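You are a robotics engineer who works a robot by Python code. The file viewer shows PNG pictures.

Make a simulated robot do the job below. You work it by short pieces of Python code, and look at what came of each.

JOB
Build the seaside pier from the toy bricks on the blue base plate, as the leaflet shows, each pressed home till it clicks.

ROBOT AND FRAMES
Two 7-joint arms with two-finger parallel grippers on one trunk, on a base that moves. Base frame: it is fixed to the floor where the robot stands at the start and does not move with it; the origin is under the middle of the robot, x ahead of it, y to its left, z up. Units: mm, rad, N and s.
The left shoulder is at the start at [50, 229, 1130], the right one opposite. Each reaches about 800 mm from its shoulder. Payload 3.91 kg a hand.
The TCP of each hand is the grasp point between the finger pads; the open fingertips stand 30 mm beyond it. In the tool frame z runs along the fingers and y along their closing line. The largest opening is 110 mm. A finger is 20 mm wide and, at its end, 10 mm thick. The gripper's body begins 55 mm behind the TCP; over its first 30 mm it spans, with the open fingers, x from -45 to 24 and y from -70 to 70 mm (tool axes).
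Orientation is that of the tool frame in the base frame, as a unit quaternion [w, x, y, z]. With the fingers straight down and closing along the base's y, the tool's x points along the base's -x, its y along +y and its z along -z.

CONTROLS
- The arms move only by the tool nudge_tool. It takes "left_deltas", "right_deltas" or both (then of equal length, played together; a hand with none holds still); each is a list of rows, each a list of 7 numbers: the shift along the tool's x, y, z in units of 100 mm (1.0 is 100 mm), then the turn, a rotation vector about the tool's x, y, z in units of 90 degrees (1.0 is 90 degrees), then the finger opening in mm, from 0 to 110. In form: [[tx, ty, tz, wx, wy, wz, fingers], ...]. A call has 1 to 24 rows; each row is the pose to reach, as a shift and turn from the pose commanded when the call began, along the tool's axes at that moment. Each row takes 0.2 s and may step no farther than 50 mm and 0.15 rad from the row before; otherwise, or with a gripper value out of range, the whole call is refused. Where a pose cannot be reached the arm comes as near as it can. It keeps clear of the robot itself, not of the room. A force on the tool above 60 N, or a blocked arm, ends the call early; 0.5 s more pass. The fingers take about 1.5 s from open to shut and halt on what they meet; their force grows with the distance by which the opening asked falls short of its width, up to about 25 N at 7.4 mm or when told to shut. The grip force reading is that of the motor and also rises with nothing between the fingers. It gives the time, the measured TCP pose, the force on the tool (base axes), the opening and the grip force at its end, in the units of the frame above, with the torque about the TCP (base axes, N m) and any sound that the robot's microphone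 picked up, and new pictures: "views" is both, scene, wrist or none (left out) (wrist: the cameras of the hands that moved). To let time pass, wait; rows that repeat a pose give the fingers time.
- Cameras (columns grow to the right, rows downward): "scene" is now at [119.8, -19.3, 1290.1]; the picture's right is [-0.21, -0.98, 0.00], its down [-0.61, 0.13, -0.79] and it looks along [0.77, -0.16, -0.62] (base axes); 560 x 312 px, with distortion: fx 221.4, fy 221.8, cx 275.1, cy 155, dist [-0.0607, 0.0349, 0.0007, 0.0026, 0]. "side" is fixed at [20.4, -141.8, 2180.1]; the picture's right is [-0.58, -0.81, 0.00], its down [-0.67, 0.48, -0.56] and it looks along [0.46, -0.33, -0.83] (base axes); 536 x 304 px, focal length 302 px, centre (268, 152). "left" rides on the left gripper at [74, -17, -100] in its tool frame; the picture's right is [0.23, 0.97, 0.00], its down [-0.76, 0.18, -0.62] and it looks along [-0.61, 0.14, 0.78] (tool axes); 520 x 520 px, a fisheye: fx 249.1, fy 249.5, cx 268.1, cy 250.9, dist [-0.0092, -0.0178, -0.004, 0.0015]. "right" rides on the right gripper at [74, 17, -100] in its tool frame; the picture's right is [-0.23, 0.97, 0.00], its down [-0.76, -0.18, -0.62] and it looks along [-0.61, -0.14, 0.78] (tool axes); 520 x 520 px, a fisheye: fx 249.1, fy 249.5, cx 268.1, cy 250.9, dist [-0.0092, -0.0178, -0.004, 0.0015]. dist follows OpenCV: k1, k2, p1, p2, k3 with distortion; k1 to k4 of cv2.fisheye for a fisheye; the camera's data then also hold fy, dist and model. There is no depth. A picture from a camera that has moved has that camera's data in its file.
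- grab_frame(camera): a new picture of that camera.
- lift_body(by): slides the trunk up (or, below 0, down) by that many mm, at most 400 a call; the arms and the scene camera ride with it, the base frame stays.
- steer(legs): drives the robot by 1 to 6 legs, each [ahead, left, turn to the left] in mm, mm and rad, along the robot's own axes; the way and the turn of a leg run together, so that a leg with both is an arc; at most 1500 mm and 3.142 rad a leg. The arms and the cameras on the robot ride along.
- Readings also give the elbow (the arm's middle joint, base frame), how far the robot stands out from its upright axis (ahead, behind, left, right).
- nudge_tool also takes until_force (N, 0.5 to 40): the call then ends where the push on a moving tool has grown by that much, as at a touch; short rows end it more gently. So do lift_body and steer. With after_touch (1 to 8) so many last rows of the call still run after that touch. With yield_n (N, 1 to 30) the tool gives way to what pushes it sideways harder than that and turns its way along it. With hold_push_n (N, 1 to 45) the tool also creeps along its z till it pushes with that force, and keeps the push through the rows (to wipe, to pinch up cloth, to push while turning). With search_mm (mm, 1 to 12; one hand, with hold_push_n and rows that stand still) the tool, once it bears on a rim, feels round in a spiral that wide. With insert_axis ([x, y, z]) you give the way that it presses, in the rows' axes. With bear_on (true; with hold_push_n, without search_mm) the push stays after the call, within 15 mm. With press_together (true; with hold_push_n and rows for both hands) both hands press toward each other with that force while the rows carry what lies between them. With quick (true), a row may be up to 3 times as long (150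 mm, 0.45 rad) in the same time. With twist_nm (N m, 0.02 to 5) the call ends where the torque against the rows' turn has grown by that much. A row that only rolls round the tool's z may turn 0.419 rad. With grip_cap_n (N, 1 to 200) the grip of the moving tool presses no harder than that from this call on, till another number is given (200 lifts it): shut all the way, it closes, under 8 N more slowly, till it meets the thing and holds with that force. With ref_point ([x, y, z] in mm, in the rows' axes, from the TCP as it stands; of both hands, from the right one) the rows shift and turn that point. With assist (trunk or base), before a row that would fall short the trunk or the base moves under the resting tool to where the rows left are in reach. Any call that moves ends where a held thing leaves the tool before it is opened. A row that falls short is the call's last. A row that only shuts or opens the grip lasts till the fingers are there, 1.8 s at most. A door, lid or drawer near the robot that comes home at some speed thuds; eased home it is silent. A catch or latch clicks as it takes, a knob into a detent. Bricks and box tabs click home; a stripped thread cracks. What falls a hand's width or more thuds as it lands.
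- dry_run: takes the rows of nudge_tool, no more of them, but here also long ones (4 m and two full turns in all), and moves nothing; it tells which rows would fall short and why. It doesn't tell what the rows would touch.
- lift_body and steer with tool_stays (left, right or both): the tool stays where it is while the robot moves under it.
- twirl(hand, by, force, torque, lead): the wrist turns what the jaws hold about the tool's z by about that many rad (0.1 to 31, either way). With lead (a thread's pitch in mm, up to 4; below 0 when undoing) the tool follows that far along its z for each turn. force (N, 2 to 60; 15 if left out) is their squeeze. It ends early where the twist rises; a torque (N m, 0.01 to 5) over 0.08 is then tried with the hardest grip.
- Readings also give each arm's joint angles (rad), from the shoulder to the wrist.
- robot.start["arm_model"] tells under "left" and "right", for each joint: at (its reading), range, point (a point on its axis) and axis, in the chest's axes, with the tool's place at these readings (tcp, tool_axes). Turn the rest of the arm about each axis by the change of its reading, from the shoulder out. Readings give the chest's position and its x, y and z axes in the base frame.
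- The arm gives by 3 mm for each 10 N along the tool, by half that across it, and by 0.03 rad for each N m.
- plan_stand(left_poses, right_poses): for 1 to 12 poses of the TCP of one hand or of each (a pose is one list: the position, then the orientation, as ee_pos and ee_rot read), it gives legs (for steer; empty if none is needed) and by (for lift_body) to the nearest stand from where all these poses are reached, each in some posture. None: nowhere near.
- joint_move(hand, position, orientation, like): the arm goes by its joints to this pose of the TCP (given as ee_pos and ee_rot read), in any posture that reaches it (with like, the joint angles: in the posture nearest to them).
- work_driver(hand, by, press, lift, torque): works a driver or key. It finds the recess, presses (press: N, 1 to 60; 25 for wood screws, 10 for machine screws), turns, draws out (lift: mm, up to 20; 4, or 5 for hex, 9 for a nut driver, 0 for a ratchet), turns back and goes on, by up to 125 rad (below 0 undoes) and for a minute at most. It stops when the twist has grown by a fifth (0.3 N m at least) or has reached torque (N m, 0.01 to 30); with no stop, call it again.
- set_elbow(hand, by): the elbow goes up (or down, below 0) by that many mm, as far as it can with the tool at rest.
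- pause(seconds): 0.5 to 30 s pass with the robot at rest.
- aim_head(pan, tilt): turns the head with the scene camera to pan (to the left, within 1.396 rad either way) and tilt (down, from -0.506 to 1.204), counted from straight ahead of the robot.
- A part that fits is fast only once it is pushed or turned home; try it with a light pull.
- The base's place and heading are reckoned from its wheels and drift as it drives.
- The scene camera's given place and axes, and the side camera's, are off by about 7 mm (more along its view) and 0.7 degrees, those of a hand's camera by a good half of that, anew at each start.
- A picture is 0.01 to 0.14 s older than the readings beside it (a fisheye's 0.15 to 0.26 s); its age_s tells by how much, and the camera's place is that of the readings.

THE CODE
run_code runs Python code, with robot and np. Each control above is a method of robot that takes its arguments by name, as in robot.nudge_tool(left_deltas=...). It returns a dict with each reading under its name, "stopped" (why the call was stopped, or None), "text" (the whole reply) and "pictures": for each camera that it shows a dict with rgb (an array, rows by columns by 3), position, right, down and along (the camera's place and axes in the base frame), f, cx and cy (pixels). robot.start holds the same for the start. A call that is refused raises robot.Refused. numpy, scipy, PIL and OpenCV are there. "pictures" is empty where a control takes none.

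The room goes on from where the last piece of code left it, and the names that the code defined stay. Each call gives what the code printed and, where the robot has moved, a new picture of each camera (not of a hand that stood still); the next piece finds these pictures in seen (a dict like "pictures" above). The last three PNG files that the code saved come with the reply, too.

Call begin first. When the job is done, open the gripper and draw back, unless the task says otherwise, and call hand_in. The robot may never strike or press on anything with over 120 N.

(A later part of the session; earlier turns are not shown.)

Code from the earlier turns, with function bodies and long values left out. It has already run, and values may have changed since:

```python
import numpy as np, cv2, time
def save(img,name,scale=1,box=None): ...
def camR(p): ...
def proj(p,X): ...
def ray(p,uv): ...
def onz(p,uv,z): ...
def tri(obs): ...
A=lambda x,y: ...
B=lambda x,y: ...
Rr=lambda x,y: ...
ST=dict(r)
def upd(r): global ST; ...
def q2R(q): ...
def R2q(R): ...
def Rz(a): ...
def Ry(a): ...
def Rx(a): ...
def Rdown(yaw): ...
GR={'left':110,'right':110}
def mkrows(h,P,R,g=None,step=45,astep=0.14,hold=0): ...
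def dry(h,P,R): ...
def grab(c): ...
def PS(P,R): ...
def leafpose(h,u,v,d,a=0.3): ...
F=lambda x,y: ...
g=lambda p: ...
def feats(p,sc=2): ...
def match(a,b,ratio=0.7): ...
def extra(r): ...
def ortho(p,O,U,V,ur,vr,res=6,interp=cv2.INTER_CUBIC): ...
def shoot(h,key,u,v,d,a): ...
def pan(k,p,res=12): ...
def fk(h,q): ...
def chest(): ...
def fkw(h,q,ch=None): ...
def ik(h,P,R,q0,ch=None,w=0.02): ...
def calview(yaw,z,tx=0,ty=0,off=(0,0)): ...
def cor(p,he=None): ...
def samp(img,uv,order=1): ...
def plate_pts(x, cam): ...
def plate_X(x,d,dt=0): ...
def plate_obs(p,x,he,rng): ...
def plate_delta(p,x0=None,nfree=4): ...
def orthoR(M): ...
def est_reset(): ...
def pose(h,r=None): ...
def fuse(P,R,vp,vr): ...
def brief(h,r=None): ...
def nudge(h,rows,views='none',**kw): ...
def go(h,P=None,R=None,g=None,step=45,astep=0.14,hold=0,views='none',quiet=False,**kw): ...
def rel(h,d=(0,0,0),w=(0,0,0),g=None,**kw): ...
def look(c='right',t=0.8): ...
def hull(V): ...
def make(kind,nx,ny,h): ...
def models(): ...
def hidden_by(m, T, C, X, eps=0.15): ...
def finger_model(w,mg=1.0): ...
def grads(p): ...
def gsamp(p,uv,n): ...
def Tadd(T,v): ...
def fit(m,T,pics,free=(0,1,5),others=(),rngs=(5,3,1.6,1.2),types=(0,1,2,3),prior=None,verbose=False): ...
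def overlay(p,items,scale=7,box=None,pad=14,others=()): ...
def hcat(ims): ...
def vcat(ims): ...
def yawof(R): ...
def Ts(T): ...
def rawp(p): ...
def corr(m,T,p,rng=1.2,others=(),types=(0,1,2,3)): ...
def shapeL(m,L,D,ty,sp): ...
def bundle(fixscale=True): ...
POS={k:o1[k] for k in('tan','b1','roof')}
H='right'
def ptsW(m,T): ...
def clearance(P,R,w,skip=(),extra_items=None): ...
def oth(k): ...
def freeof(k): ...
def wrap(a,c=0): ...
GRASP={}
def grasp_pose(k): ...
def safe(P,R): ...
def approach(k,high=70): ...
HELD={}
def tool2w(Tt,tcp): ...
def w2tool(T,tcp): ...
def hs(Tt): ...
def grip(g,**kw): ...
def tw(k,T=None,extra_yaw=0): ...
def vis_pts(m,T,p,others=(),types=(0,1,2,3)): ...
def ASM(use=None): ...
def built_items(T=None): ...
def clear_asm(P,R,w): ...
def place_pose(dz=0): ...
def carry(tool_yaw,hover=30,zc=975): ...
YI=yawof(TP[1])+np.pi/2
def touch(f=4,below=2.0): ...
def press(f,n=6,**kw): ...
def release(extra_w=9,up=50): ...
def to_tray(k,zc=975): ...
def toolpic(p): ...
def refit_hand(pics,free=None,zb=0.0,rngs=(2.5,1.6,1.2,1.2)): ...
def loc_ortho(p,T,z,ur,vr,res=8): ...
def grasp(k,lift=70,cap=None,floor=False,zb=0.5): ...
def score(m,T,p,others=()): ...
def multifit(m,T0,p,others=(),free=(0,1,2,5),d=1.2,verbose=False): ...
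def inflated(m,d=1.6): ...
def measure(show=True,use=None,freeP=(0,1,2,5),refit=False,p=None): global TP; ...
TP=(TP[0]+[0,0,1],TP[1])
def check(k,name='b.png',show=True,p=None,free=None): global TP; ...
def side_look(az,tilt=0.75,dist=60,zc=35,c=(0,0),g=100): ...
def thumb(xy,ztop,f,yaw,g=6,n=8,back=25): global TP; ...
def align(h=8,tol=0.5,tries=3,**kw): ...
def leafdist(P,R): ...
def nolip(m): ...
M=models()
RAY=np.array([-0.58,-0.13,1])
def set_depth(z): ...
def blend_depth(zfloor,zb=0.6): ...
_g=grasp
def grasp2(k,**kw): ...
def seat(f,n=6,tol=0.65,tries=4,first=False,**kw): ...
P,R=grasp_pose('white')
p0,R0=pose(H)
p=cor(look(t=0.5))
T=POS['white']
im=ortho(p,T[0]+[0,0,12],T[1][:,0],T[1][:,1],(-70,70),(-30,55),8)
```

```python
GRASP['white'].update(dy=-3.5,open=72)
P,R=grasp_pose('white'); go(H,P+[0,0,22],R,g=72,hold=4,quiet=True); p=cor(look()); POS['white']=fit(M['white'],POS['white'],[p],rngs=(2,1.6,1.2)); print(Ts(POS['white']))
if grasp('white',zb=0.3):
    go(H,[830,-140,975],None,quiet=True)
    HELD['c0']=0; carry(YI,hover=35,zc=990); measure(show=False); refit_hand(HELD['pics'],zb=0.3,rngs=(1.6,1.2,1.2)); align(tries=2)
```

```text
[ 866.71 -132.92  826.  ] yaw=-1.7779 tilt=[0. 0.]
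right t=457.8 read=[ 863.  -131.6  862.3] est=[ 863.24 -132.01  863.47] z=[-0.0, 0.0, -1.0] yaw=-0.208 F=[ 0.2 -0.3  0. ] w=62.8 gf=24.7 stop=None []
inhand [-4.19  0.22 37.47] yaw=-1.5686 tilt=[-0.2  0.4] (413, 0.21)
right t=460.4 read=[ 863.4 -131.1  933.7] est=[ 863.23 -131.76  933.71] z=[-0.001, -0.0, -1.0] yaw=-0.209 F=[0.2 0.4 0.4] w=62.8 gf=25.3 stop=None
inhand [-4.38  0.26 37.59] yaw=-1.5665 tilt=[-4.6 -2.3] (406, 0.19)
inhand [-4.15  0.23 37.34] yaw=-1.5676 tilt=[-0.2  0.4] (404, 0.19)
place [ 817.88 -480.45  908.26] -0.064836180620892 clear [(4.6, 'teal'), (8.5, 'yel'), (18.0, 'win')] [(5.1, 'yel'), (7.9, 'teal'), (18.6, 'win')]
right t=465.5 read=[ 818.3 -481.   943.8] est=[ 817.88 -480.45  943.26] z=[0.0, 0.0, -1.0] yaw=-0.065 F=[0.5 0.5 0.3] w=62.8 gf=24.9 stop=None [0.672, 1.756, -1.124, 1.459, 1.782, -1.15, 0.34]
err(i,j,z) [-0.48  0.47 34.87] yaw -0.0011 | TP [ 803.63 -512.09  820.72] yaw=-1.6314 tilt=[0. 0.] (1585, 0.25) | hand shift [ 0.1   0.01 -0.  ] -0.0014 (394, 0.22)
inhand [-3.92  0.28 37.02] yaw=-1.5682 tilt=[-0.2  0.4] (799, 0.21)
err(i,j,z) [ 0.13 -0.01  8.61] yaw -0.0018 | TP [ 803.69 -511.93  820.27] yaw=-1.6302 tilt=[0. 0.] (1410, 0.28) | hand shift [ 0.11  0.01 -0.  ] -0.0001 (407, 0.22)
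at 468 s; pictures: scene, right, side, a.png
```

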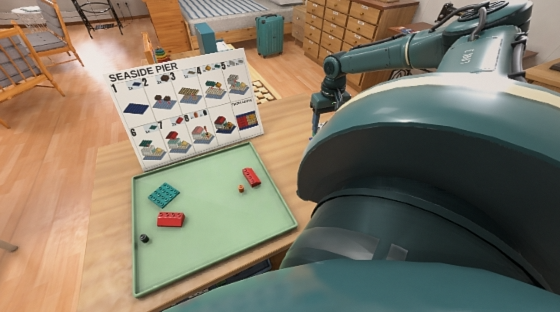

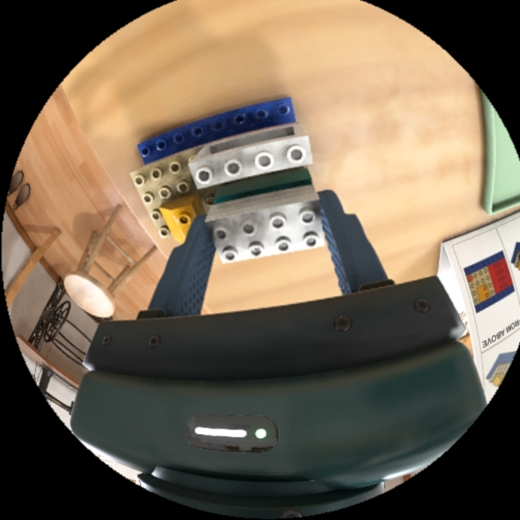

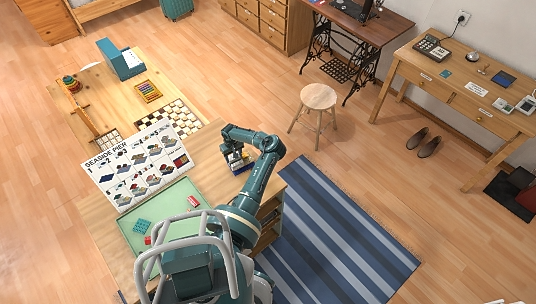

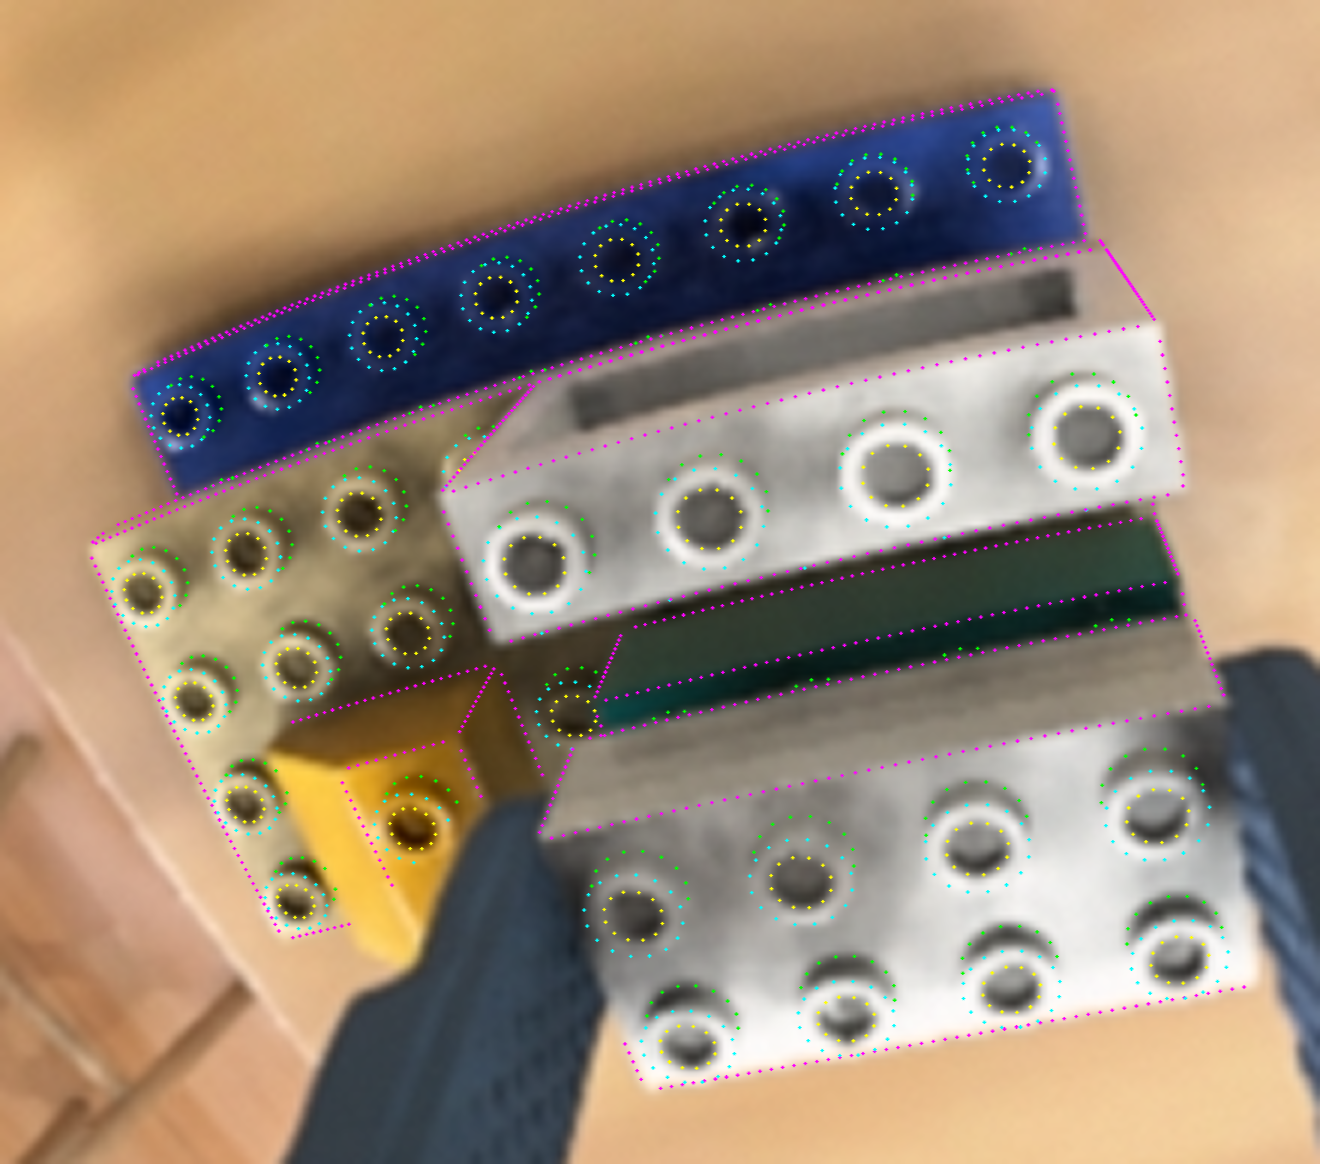

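```python
print(seat(23,first=True))
```

```text
right t=469.8 read=[ 817.7 -480.2  912.6] est=[ 817.7 -480.2  912.6] z=[0.0, 0.0, -1.0] yaw=-0.066 F=[0.1 0.3 0.2] w=62.8 gf=24.5 stop=stopped in row 7 (right hand): the force on the tool changed by as much as was asked; the commanded pose now lies on the row's line, as far along as the tool got ["stopped in row 7 (right hand): the force on the tool changed by as much as was asked; the commanded pose now lies on the row's line, as far along as the tool got"]
err(i,j,z) [-0.24 -0.56  4.47] yaw 0.0018 | TP [ 804.06 -511.71  820.25] yaw=-1.6351 tilt=[0. 0.] (1319, 0.28) | hand shift [ 0.11  0.01 -0.  ] -0.0009 (401, 0.23)
err(i,j,z) [-0.27 -0.61  4.64] yaw 0.0028 | TP [ 804.54 -512.32  823.41] yaw=-1.6369 tilt=[0. 0.] (1314, 0.27) | hand shift [ 0.11  0.01 -0.  ] -0.0007 (395, 0.21)
err(i,j,z) [-0.28 -0.64  4.67] yaw 0.0028 | TP [ 804.84 -512.73  823.83] yaw=-1.6378 tilt=[0. 0.] (1313, 0.29) | hand shift [ 0.12  0.02 -0.  ] -0.0004 (401, 0.22)
right t=474.8 read=[ 819.5 -481.8  912.1] est=[ 819.5 -481.8  912.1] z=[-0.002, -0.006, -1.0] yaw=-0.064 F=[ 0.2 -0.4  0.9] w=62.8 gf=25.0 stop=stopped in row 6 (right hand): the force on the tool changed by as much as was asked; the commanded pose now lies on the row's line, as far along as the tool got ["stopped in row 6 (right hand): the force on the tool changed by as much as was asked; the commanded pose now lies on the row's line, as far along as the tool got"]
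err(i,j,z) [-0.27 -0.59  4.7 ] yaw 0.002 | TP [ 805.75 -513.31  819.99] yaw=-1.6345 tilt=[0. 0.] (1308, 0.26) | hand shift [0.12 0.02 0.  ] -0.0013 (403, 0.22)
err(i,j,z) [-0.17 -0.94  6.12] yaw 0.0035 | TP [ 806.14 -513.22  820.66] yaw=-1.6412 tilt=[0. 0.] (1269, 0.3) | hand shift [0.11 0.02 0.  ] -0.0007 (401, 0.21)
err(i,j,z) [-0.19 -0.79  5.88] yaw 0.0044 | TP [ 806.84 -513.37  820.65] yaw=-1.6455 tilt=[0. 0.] (1301, 0.3) | hand shift [ 0.12  0.02 -0.  ] -0.0012 (410, 0.22)
right t=479.5 read=[ 822.7 -482.7  912.6] est=[ 822.7 -482.7  912.6] z=[0.002, 0.002, -1.0] yaw=-0.074 F=[-0.5  0.4 -0.9] w=62.8 gf=24.5 stop=stopped in row 4 (right hand): the force on the tool changed by as much as was asked; the commanded pose now lies on the row's line, as far along as the tool got ["stopped in row 4 (right hand): the force on the tool changed by as much as was asked; the commanded pose now lies on the row's line, as far along as the tool got"]
err(i,j,z) [-0.24 -0.58  4.79] yaw 0.0017 | TP [ 808.42 -514.13  819.72] yaw=-1.6446 tilt=[0. 0.] (1311, 0.29) | hand shift [ 0.11  0.02 -0.  ] -0.0008 (404, 0.22)
err(i,j,z) [-0.33 -0.    6.79] yaw -0.0024 | TP [ 807.76 -513.87  820.38] yaw=-1.6447 tilt=[0. 0.] (1394, 0.27) | hand shift [0.12 0.02 0.  ] -0.0002 (415, 0.22)
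right t=483.0 read=[ 822.5 -482.4  912.9] est=[ 822.5 -482.4  912.9] z=[0.002, -0.004, -1.0] yaw=-0.082 F=[0.6 0.4 0.3] w=62.8 gf=24.8 stop=stopped in row 4 (right hand): the force on the tool changed by as much as was asked; the commanded pose now lies on the row's line, as far along as the tool got ["stopped in row 4 (right hand): the force on the tool changed by as much as was asked; the commanded pose now lies on the row's line, as far along as the tool got"]
err(i,j,z) [ 0.54 -0.09  5.31] yaw -0.0031 | TP [ 807.8  -513.22  819.84] yaw=-1.6481 tilt=[0. 0.] (1360, 0.27) | hand shift [ 0.12  0.02 -0.  ] -0.0005 (404, 0.21)
not pressed
False
at 484 s; pictures: scene, right, side
```

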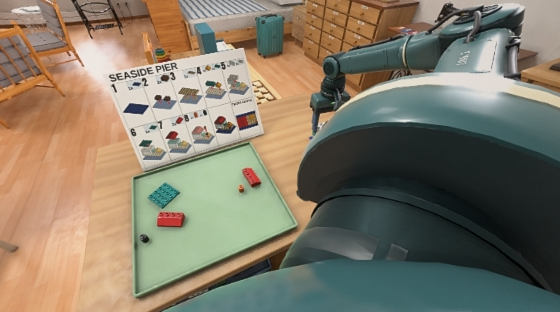

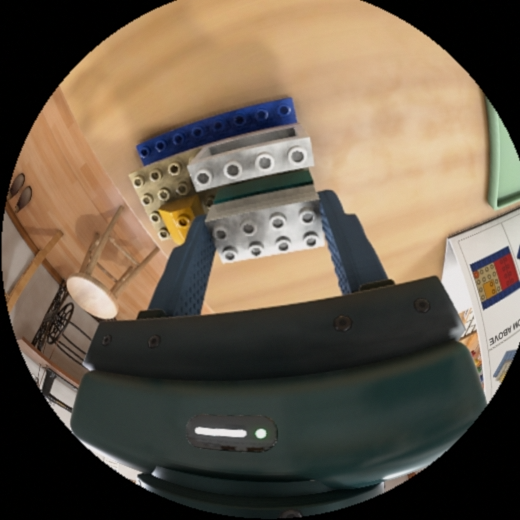

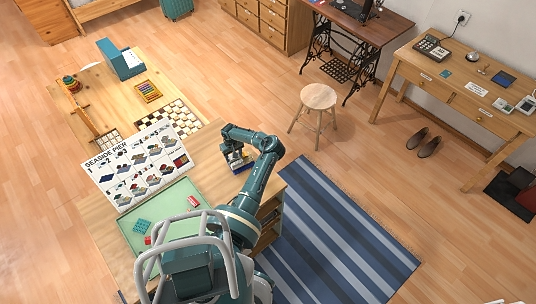

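```python
HELD['T']=(np.array([-4.5,0.05,38.15]),HELD['T'][1])
def ecorr(e,z0=3.4):
    R=pose(H)[1]; v=TP[1].T@R@RAY   # the part's shift per mm of depth
    return e+v*(e[2]-z0)
def seat(f,n=6,tol=0.7,tries=3,first=False,**kw):
    for i in range(tries):
        if i or not first: align(h=8.5,show=False,tries=2,**kw)
        touch(); e,ey=measure(show=False,**kw); ec=ecorr(e); print('corrected',ec)
        if np.hypot(*ec[:2])<tol and 1.8<e[2]<5.2:
            if not f: return True
            r=press(f,n); e,ey=measure(**kw); return 'click' in r['text']
    print('not pressed'); return False
print(seat(23,tries=1))
```

```text
err(i,j,z) [-0.51 -0.36  8.15] yaw 0.0062 | TP [ 808.02 -513.11  820.36] yaw=-1.6503 tilt=[0. 0.] (1373, 0.25) | hand shift [-0.    0.03 -0.  ] -0.0015 (404, 0.32)
err(i,j,z) [0.64 0.19 7.07] yaw -0.0046 | TP [ 807.99 -512.86  820.11] yaw=-1.6460 tilt=[0. 0.] (1398, 0.29) | hand shift [-0.01  0.03  0.  ] -0.0013 (402, 0.32)
right t=488.0 read=[ 822.2 -480.8  912.2] est=[ 822.2 -480.8  912.2] z=[0.0, 0.002, -1.0] yaw=-0.076 F=[ 0.   0.3 -0.1] w=62.8 gf=25.1 stop=stopped in row 5 (right hand): the force on the tool changed by as much as was asked; the commanded pose now lies on the row's line, as far along as the tool got ["stopped in row 5 (right hand): the force on the tool changed by as much as was asked; the commanded pose now lies on the row's line, as far along as the tool got"]
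err(i,j,z) [-0.02 -0.02  3.65] yaw 0.0019 | TP [ 808.17 -512.45  820.04] yaw=-1.6451 tilt=[0. 0.] (1303, 0.29) | hand shift [0.02 0.04 0.  ] -0.0023 (396, 0.31)
corrected [0.01 0.13 3.4 ]
right t=490.2 read=[ 822.2 -482.5  911.4] est=[ 822.2 -482.5  911.4] z=[0.006, 0.002, -1.0] yaw=-0.080 F=[-5.   1.2 21.3] w=62.8 gf=24.8 stop=None [0.05, 0.08, 0.06] []
err(i,j,z) [ 0.03  0.16 -0.13] yaw 0.0012 | TP [ 808.6  -513.1   820.98] yaw=-1.6478 tilt=[0. 0.] (1347, 0.3) | hand shift [-0.    0.02  0.  ] -0.0018 (395, 0.28)
False
at 491 s; pictures: scene, right, side, a.png
```

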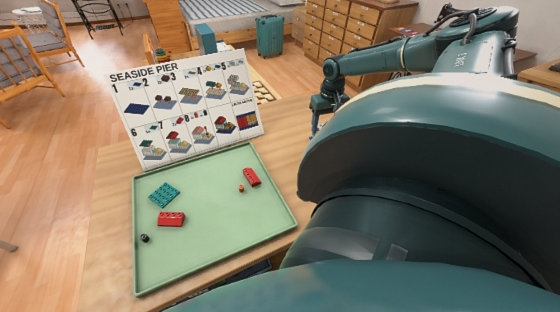

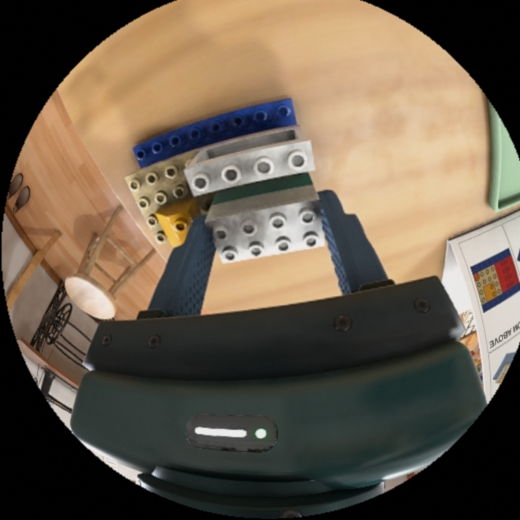

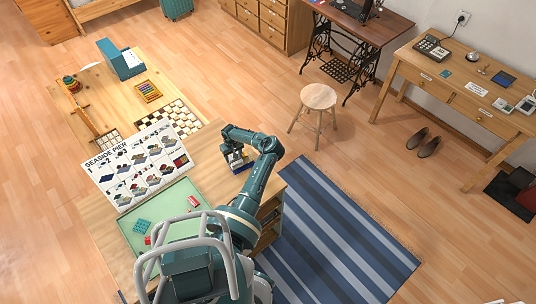

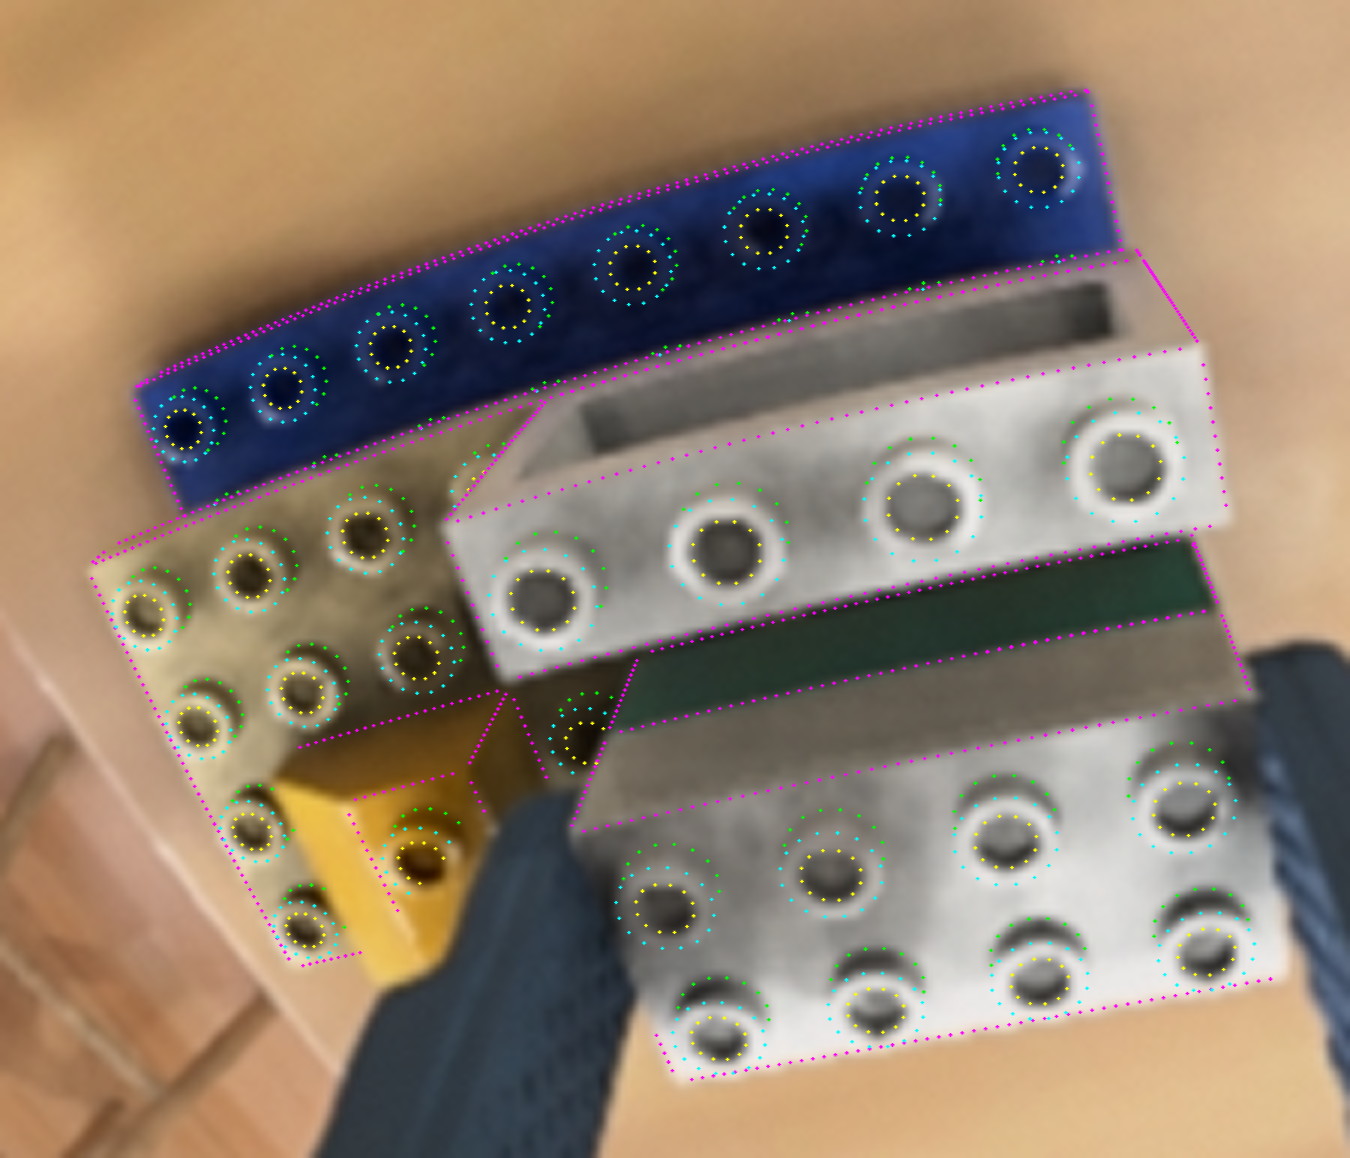

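```python
print(extra(ST), ST['time_s'], ST['right_contact_force'])
SOUNDS=[]
def upd(r):
    global ST
    if 'heard' not in r: ST.pop('heard',None)
    for k,v in r.items():
        if k!='pictures': ST[k]=v
    for l in r['text'].split('\n'):
        if l.startswith('heard'): SOUNDS.append((r['time_s'],l)); print('>>>',r['time_s'],l)
    return r
```

```text
['heard: click'] 491.0 [-2.7, 0.3, 18.3]
at 491 s; pictures: none, as the robot has not moved
```

```python
release(extra_w=8)
GRASP['roof']=dict(dyaw=0,tip=1.0,open=76,pre=30)
P,R=grasp_pose('roof'); print(clearance(P,R,76,skip=('roof',)),leafdist(P,R))
to_tray('roof',zc=990); approach('roof')
```

```text
right t=493.2 read=[ 823.3 -482.4  910.1] est=[ 822.5  -482.21  910.18] z=[0.005, 0.001, -1.0] yaw=-0.078 F=[-0.4 -0.7 -1.7] w=70.4 gf=0.0 stop=None []
check white [-0.31 -0.61  1.54] -0.0014 tilt [0. 0.] (435, 0.2) TP [ 809.75 -512.21  819.78] yaw=-1.6456 tilt=[0. 0.]
[(36.8, 'r1'), (73.4, 'black'), (171.1, 'orange')] 71.53819871319756
clearance [(36.8, 'r1'), (73.4, 'black'), (171.1, 'orange')]
[777.77  53.55 826.  ] yaw=0.6509 tilt=[0. 0.] (645, 0.2)
[777.4   53.67 826.  ] yaw=0.6502 tilt=[0. 0.] (1357, 0.28) right t=504.1 read=[779.2  52.4 886.4] est=[778.09  53.06 887.06] z=[-0.002, -0.002, -1.0] yaw=0.651 F=[ 0.1 -0.4  0.9] w=75.3 gf=0.1 stop=None [1.044, 0.443, -1.105, 1.237, 1.054, -1.609, 0.602]
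at 504 s; pictures: scene, right, side, b.png, a.png
```

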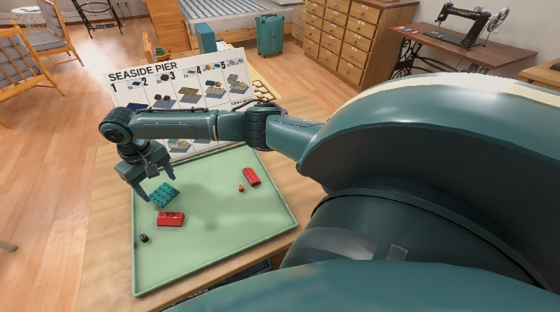

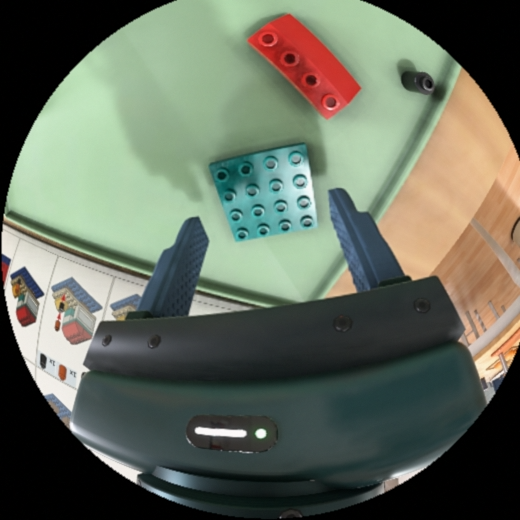

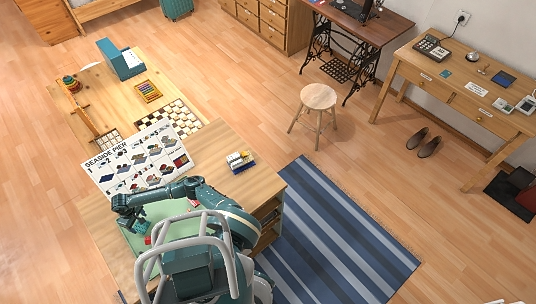

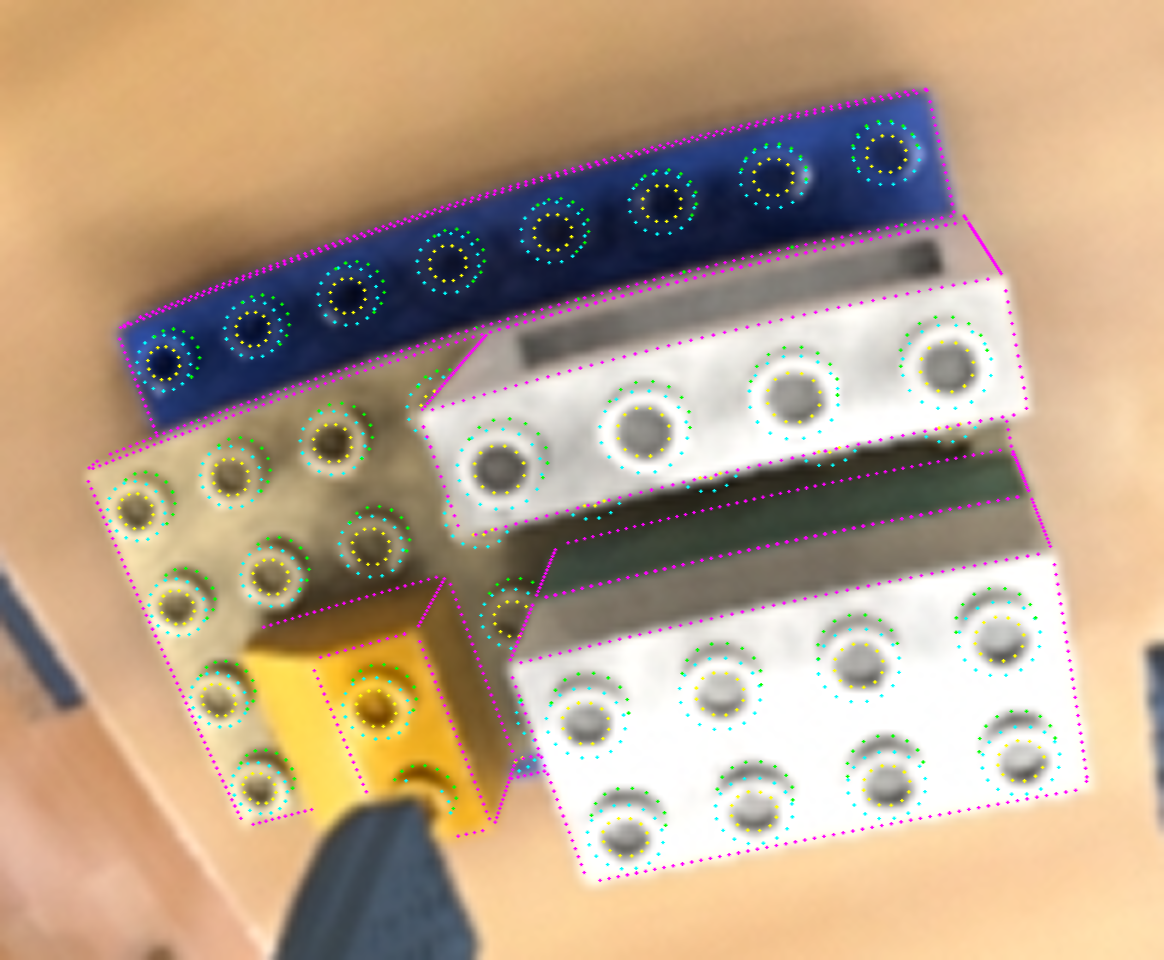

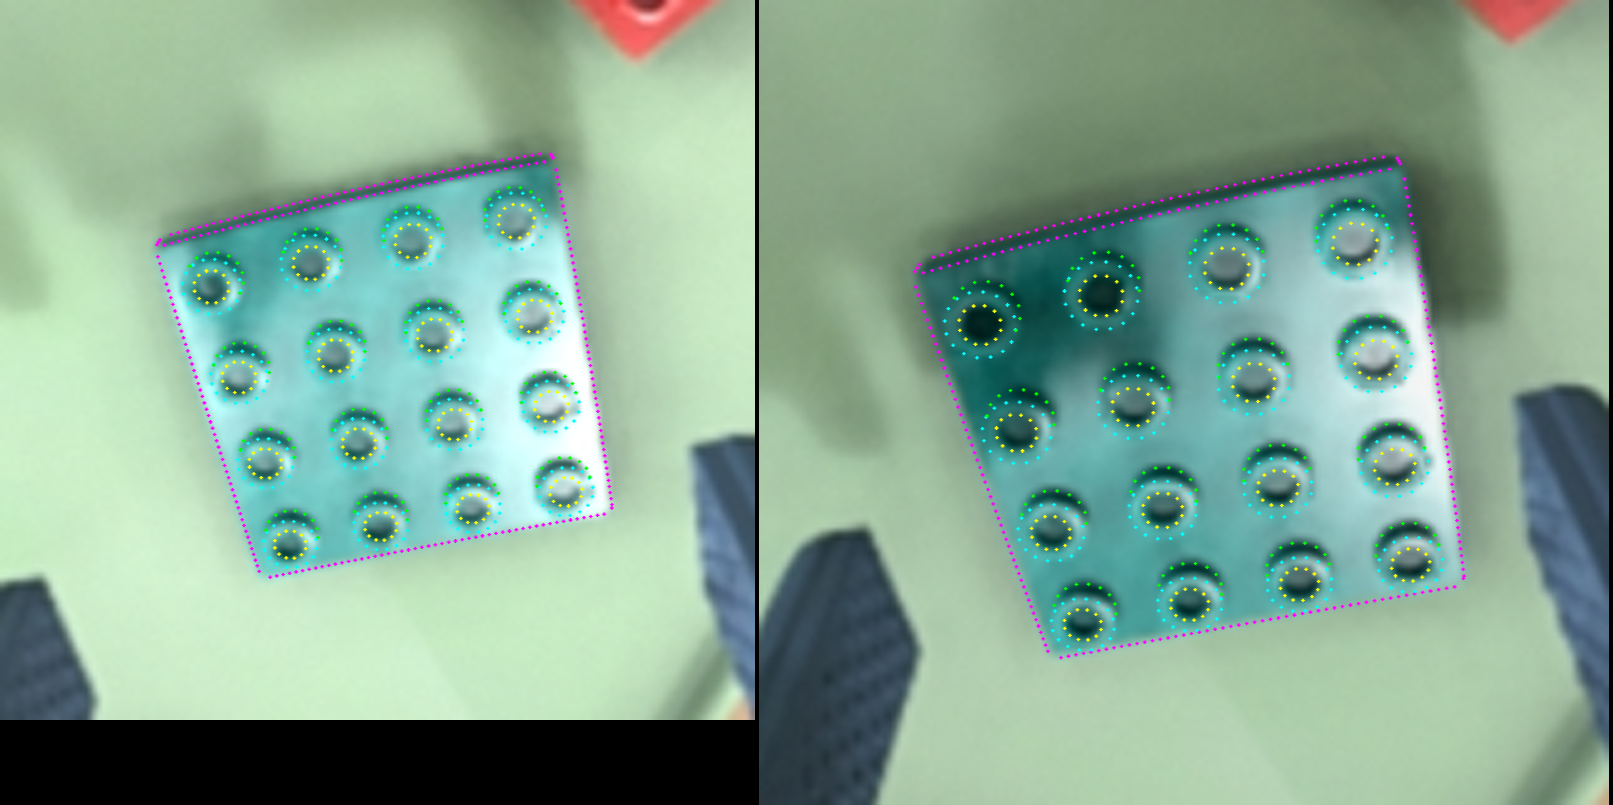

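```python
if grasp('roof',floor=True,zb=0.0):
    HELD['c0']=0; carry(YI,hover=30,zc=990); measure(show=False); refit_hand(HELD['pics'],zb=0.0,rngs=(1.6,1.2,1.2)); align(h=8.5,tries=2)
```

```text
[777.63  52.83 825.45] yaw=0.6491 tilt=[0. 0.] [777.77  53.76 862.24]
right t=509.5 read=[777.6  54.8 855. ] est=[777.6  54.8 855. ] z=[0.003, 0.005, -1.0] yaw=0.651 F=[-0.3 -0.1  0.8] w=75.3 gf=0.0 stop=stopped in row 13 (right hand): the force on the tool changed by as much as was asked; the commanded pose now lies on the row's line, as far along as the tool got ["stopped in row 13 (right hand): the force on the tool changed by as much as was asked; the commanded pose now lies on the row's line, as far along as the tool got"]
right t=512.5 read=[776.8  53.7 856.1] est=[777.12  54.32 856.33] z=[0.002, 0.006, -1.0] yaw=0.652 F=[ 0.  -0.9  0.3] w=63.0 gf=25.2 stop=None []
inhand [ 0.69  0.22 30.87] yaw=0.0007 tilt=[5.2 3.3] (694, 0.27)
right t=515.0 read=[777.7  53.7 926.9] est=[777.09  54.3  927.23] z=[0.003, 0.007, -1.0] yaw=0.652 F=[0.1 0.  0.5] w=63.0 gf=24.9 stop=None
inhand [ 0.24  0.07 31.5 ] yaw=0.0010 tilt=[-4.4  3.6] (698, 0.28)
inhand [ 0.41  0.1  31.39] yaw=0.0007 tilt=[5.2 3.3] (699, 0.29)
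place [ 812.54 -480.43  921.57] -0.07543575438442786 clear [(1.4, 'white'), (7.1, 'win'), (17.0, 'teal')] [(4.4, 'white'), (8.5, 'win'), (17.1, 'yel')]
right t=520.7 read=[ 813.3 -481.5  952.4] est=[ 812.54 -480.43  951.57] z=[0.0, 0.0, -1.0] yaw=-0.075 F=[ 0.6 -0.4 -0.1] w=63.0 gf=25.1 stop=None [0.702, 1.787, -1.133, 1.491, 1.778, -1.171, 0.358]
err(i,j,z) [-0.2   0.35 30.6 ] yaw 0.0022 | TP [ 810.23 -513.78  820.49] yaw=-1.6475 tilt=[0. 0.] (1033, 0.29) | hand shift [ 0.05  0.04 -0.  ] 0.0002 (684, 0.2)
inhand [ 0.36  0.1  31.55] yaw=0.0006 tilt=[5.2 3.3] (1379, 0.23)
err(i,j,z) [-0.25 -0.07  9.44] yaw 0.003 | TP [ 810.36 -513.76  820.06] yaw=-1.6481 tilt=[0. 0.] (1034, 0.3) | hand shift [0.04 0.01 0.  ] 0.0007 (691, 0.21)
at 523 s; pictures: scene, right, side, a.png
```

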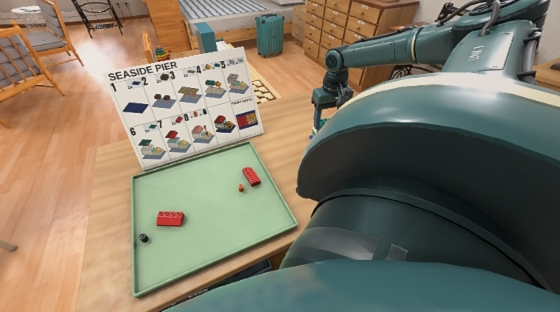

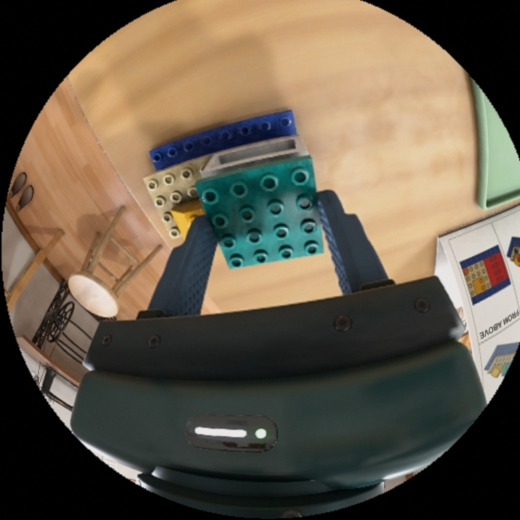

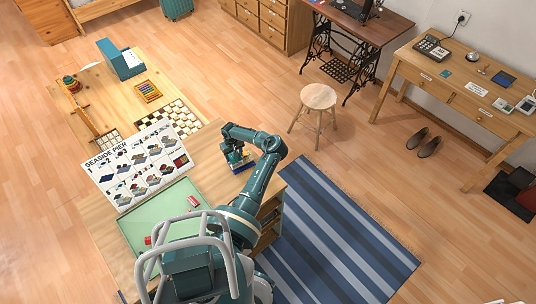

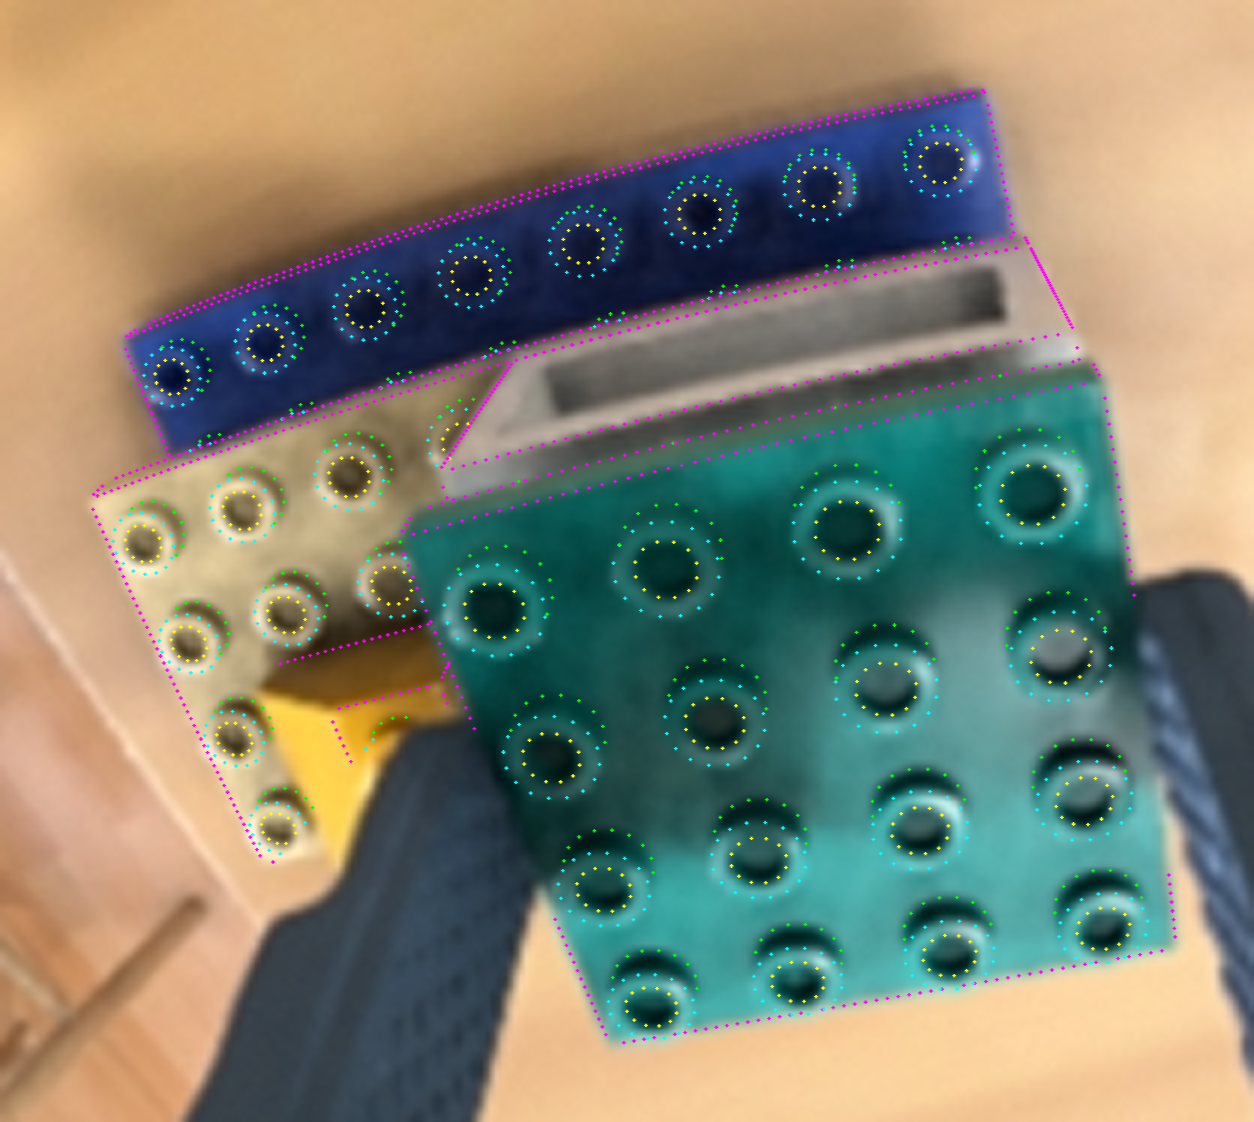

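```python
print(seat(19,n=6,first=True,tries=1))
```

```text
right t=525.2 read=[ 813.2 -480.3  925.4] est=[ 813.2 -480.3  925.4] z=[0.0, 0.002, -1.0] yaw=-0.078 F=[-0.3  0.7  0.8] w=63.0 gf=24.3 stop=stopped in row 8 (right hand): the force on the tool changed by as much as was asked; the commanded pose now lies on the row's line, as far along as the tool got ["stopped in row 8 (right hand): the force on the tool changed by as much as was asked; the commanded pose now lies on the row's line, as far along as the tool got"]
err(i,j,z) [-0.01  0.26  3.4 ] yaw -0.0012 | TP [ 809.76 -512.72  820.43] yaw=-1.6470 tilt=[0. 0.] (987, 0.3) | hand shift [0.04 0.02 0.  ] 0.0009 (637, 0.24)
corrected [-0.01  0.26  3.4 ]
right t=527.3 read=[ 813.2 -480.3  924.9] est=[ 813.2 -480.3  924.9] z=[0.002, 0.002, -1.0] yaw=-0.080 F=[-2.9  1.2 19.7] w=63.0 gf=24.9 stop=None [0.04, 0.09, 0.04] []
err(i,j,z) [0.03 0.37 2.71] yaw -0.0011 | TP [ 809.56 -512.39  820.34] yaw=-1.6502 tilt=[0. 0.] (970, 0.3) | hand shift [ 0.03  0.02 -0.  ] 0.0004 (643, 0.23)
False
at 528 s; pictures: scene, right, side, a.png
```

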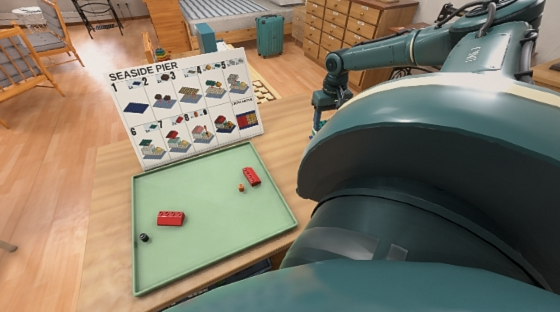

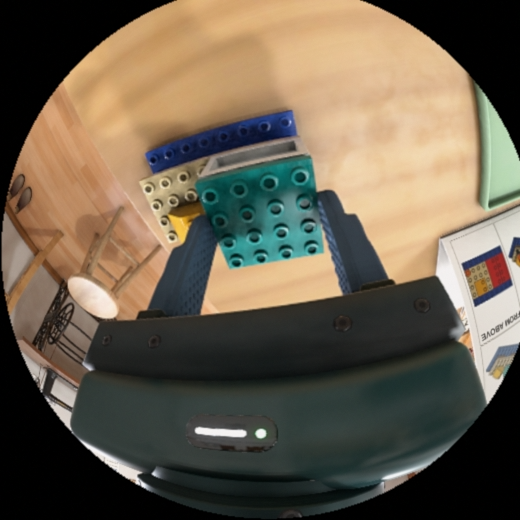

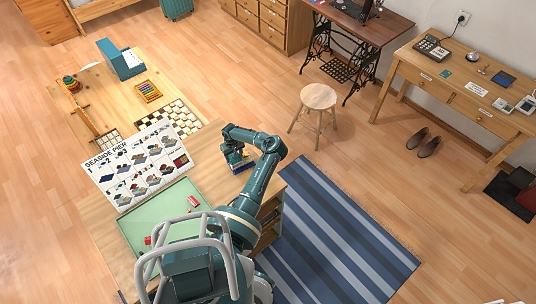

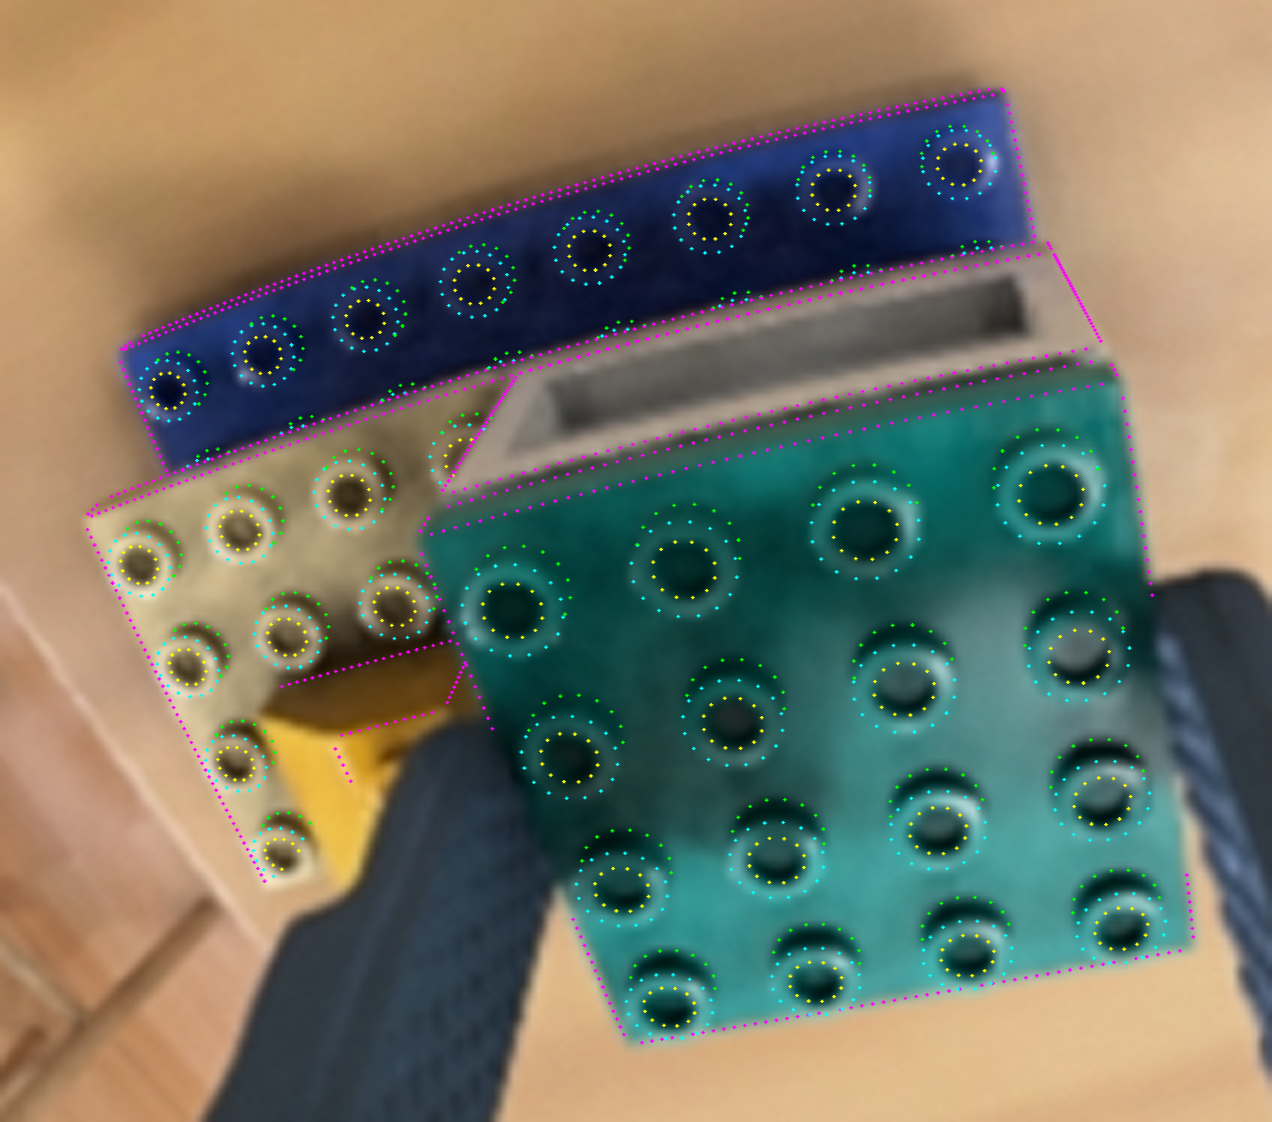

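```python
def press(f,n=6,comp=True,**kw):
    d=pose(H)[1].T@np.array([-0.026,0.008,0])*f/100*(1 if comp and f>20 else 0)
    rows=[[float(d[0]*min(1,(i+1)/4)),float(d[1]*min(1,(i+1)/4)),0,0,0,0,GR[H]] for i in range(n)]
    r=nudge(H,rows,hold_push_n=f,**kw); print(brief(H),ST['right_torque'],extra(r)); return r
release(up=35)
thumb((-32,0),76.8,36,YI,n=10,back=28)
```

```text
right t=530.4 read=[ 814.1 -481.5  925. ] est=[ 812.68 -480.77  925.  ] z=[0.004, 0.003, -1.0] yaw=-0.081 F=[ 0.6 -0.3 -0.3] w=71.9 gf=0.2 stop=None []
check roof [0.13 0.74 2.51] -0.0007 tilt [0. 0.] (664, 0.2) TP [ 810.51 -513.55  820.03] yaw=-1.6489 tilt=[0. 0.]
clear [(0.0, 'roof'), (6.4, 'white'), (11.3, 'win')]
right t=540.2 read=[ 813.1 -481.2  934. ] est=[ 813.1 -481.2  934. ] z=[-0.002, 0.0, -1.0] yaw=-0.066 F=[ 0.1 -0.5  0.9] w=6.8 gf=0.0 stop=stopped in row 6 (right hand): the force on the tool changed by as much as was asked; the commanded pose now lies on the row's line, as far along as the tool got ["stopped in row 6 (right hand): the force on the tool changed by as much as was asked; the commanded pose now lies on the row's line, as far along as the tool got"]
right t=543.1 read=[ 813.2 -480.5  930.7] est=[ 813.2 -480.5  930.7] z=[0.014, -0.002, -1.0] yaw=-0.068 F=[-3.7 -0.5 37.5] w=6.8 gf=0.0 stop=None [-0.01, 0.19, 0.09] []
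tip height over table: before 84.93 after 81.74 nominal 80.7
at 545 s; pictures: scene, right, side, b.png
```

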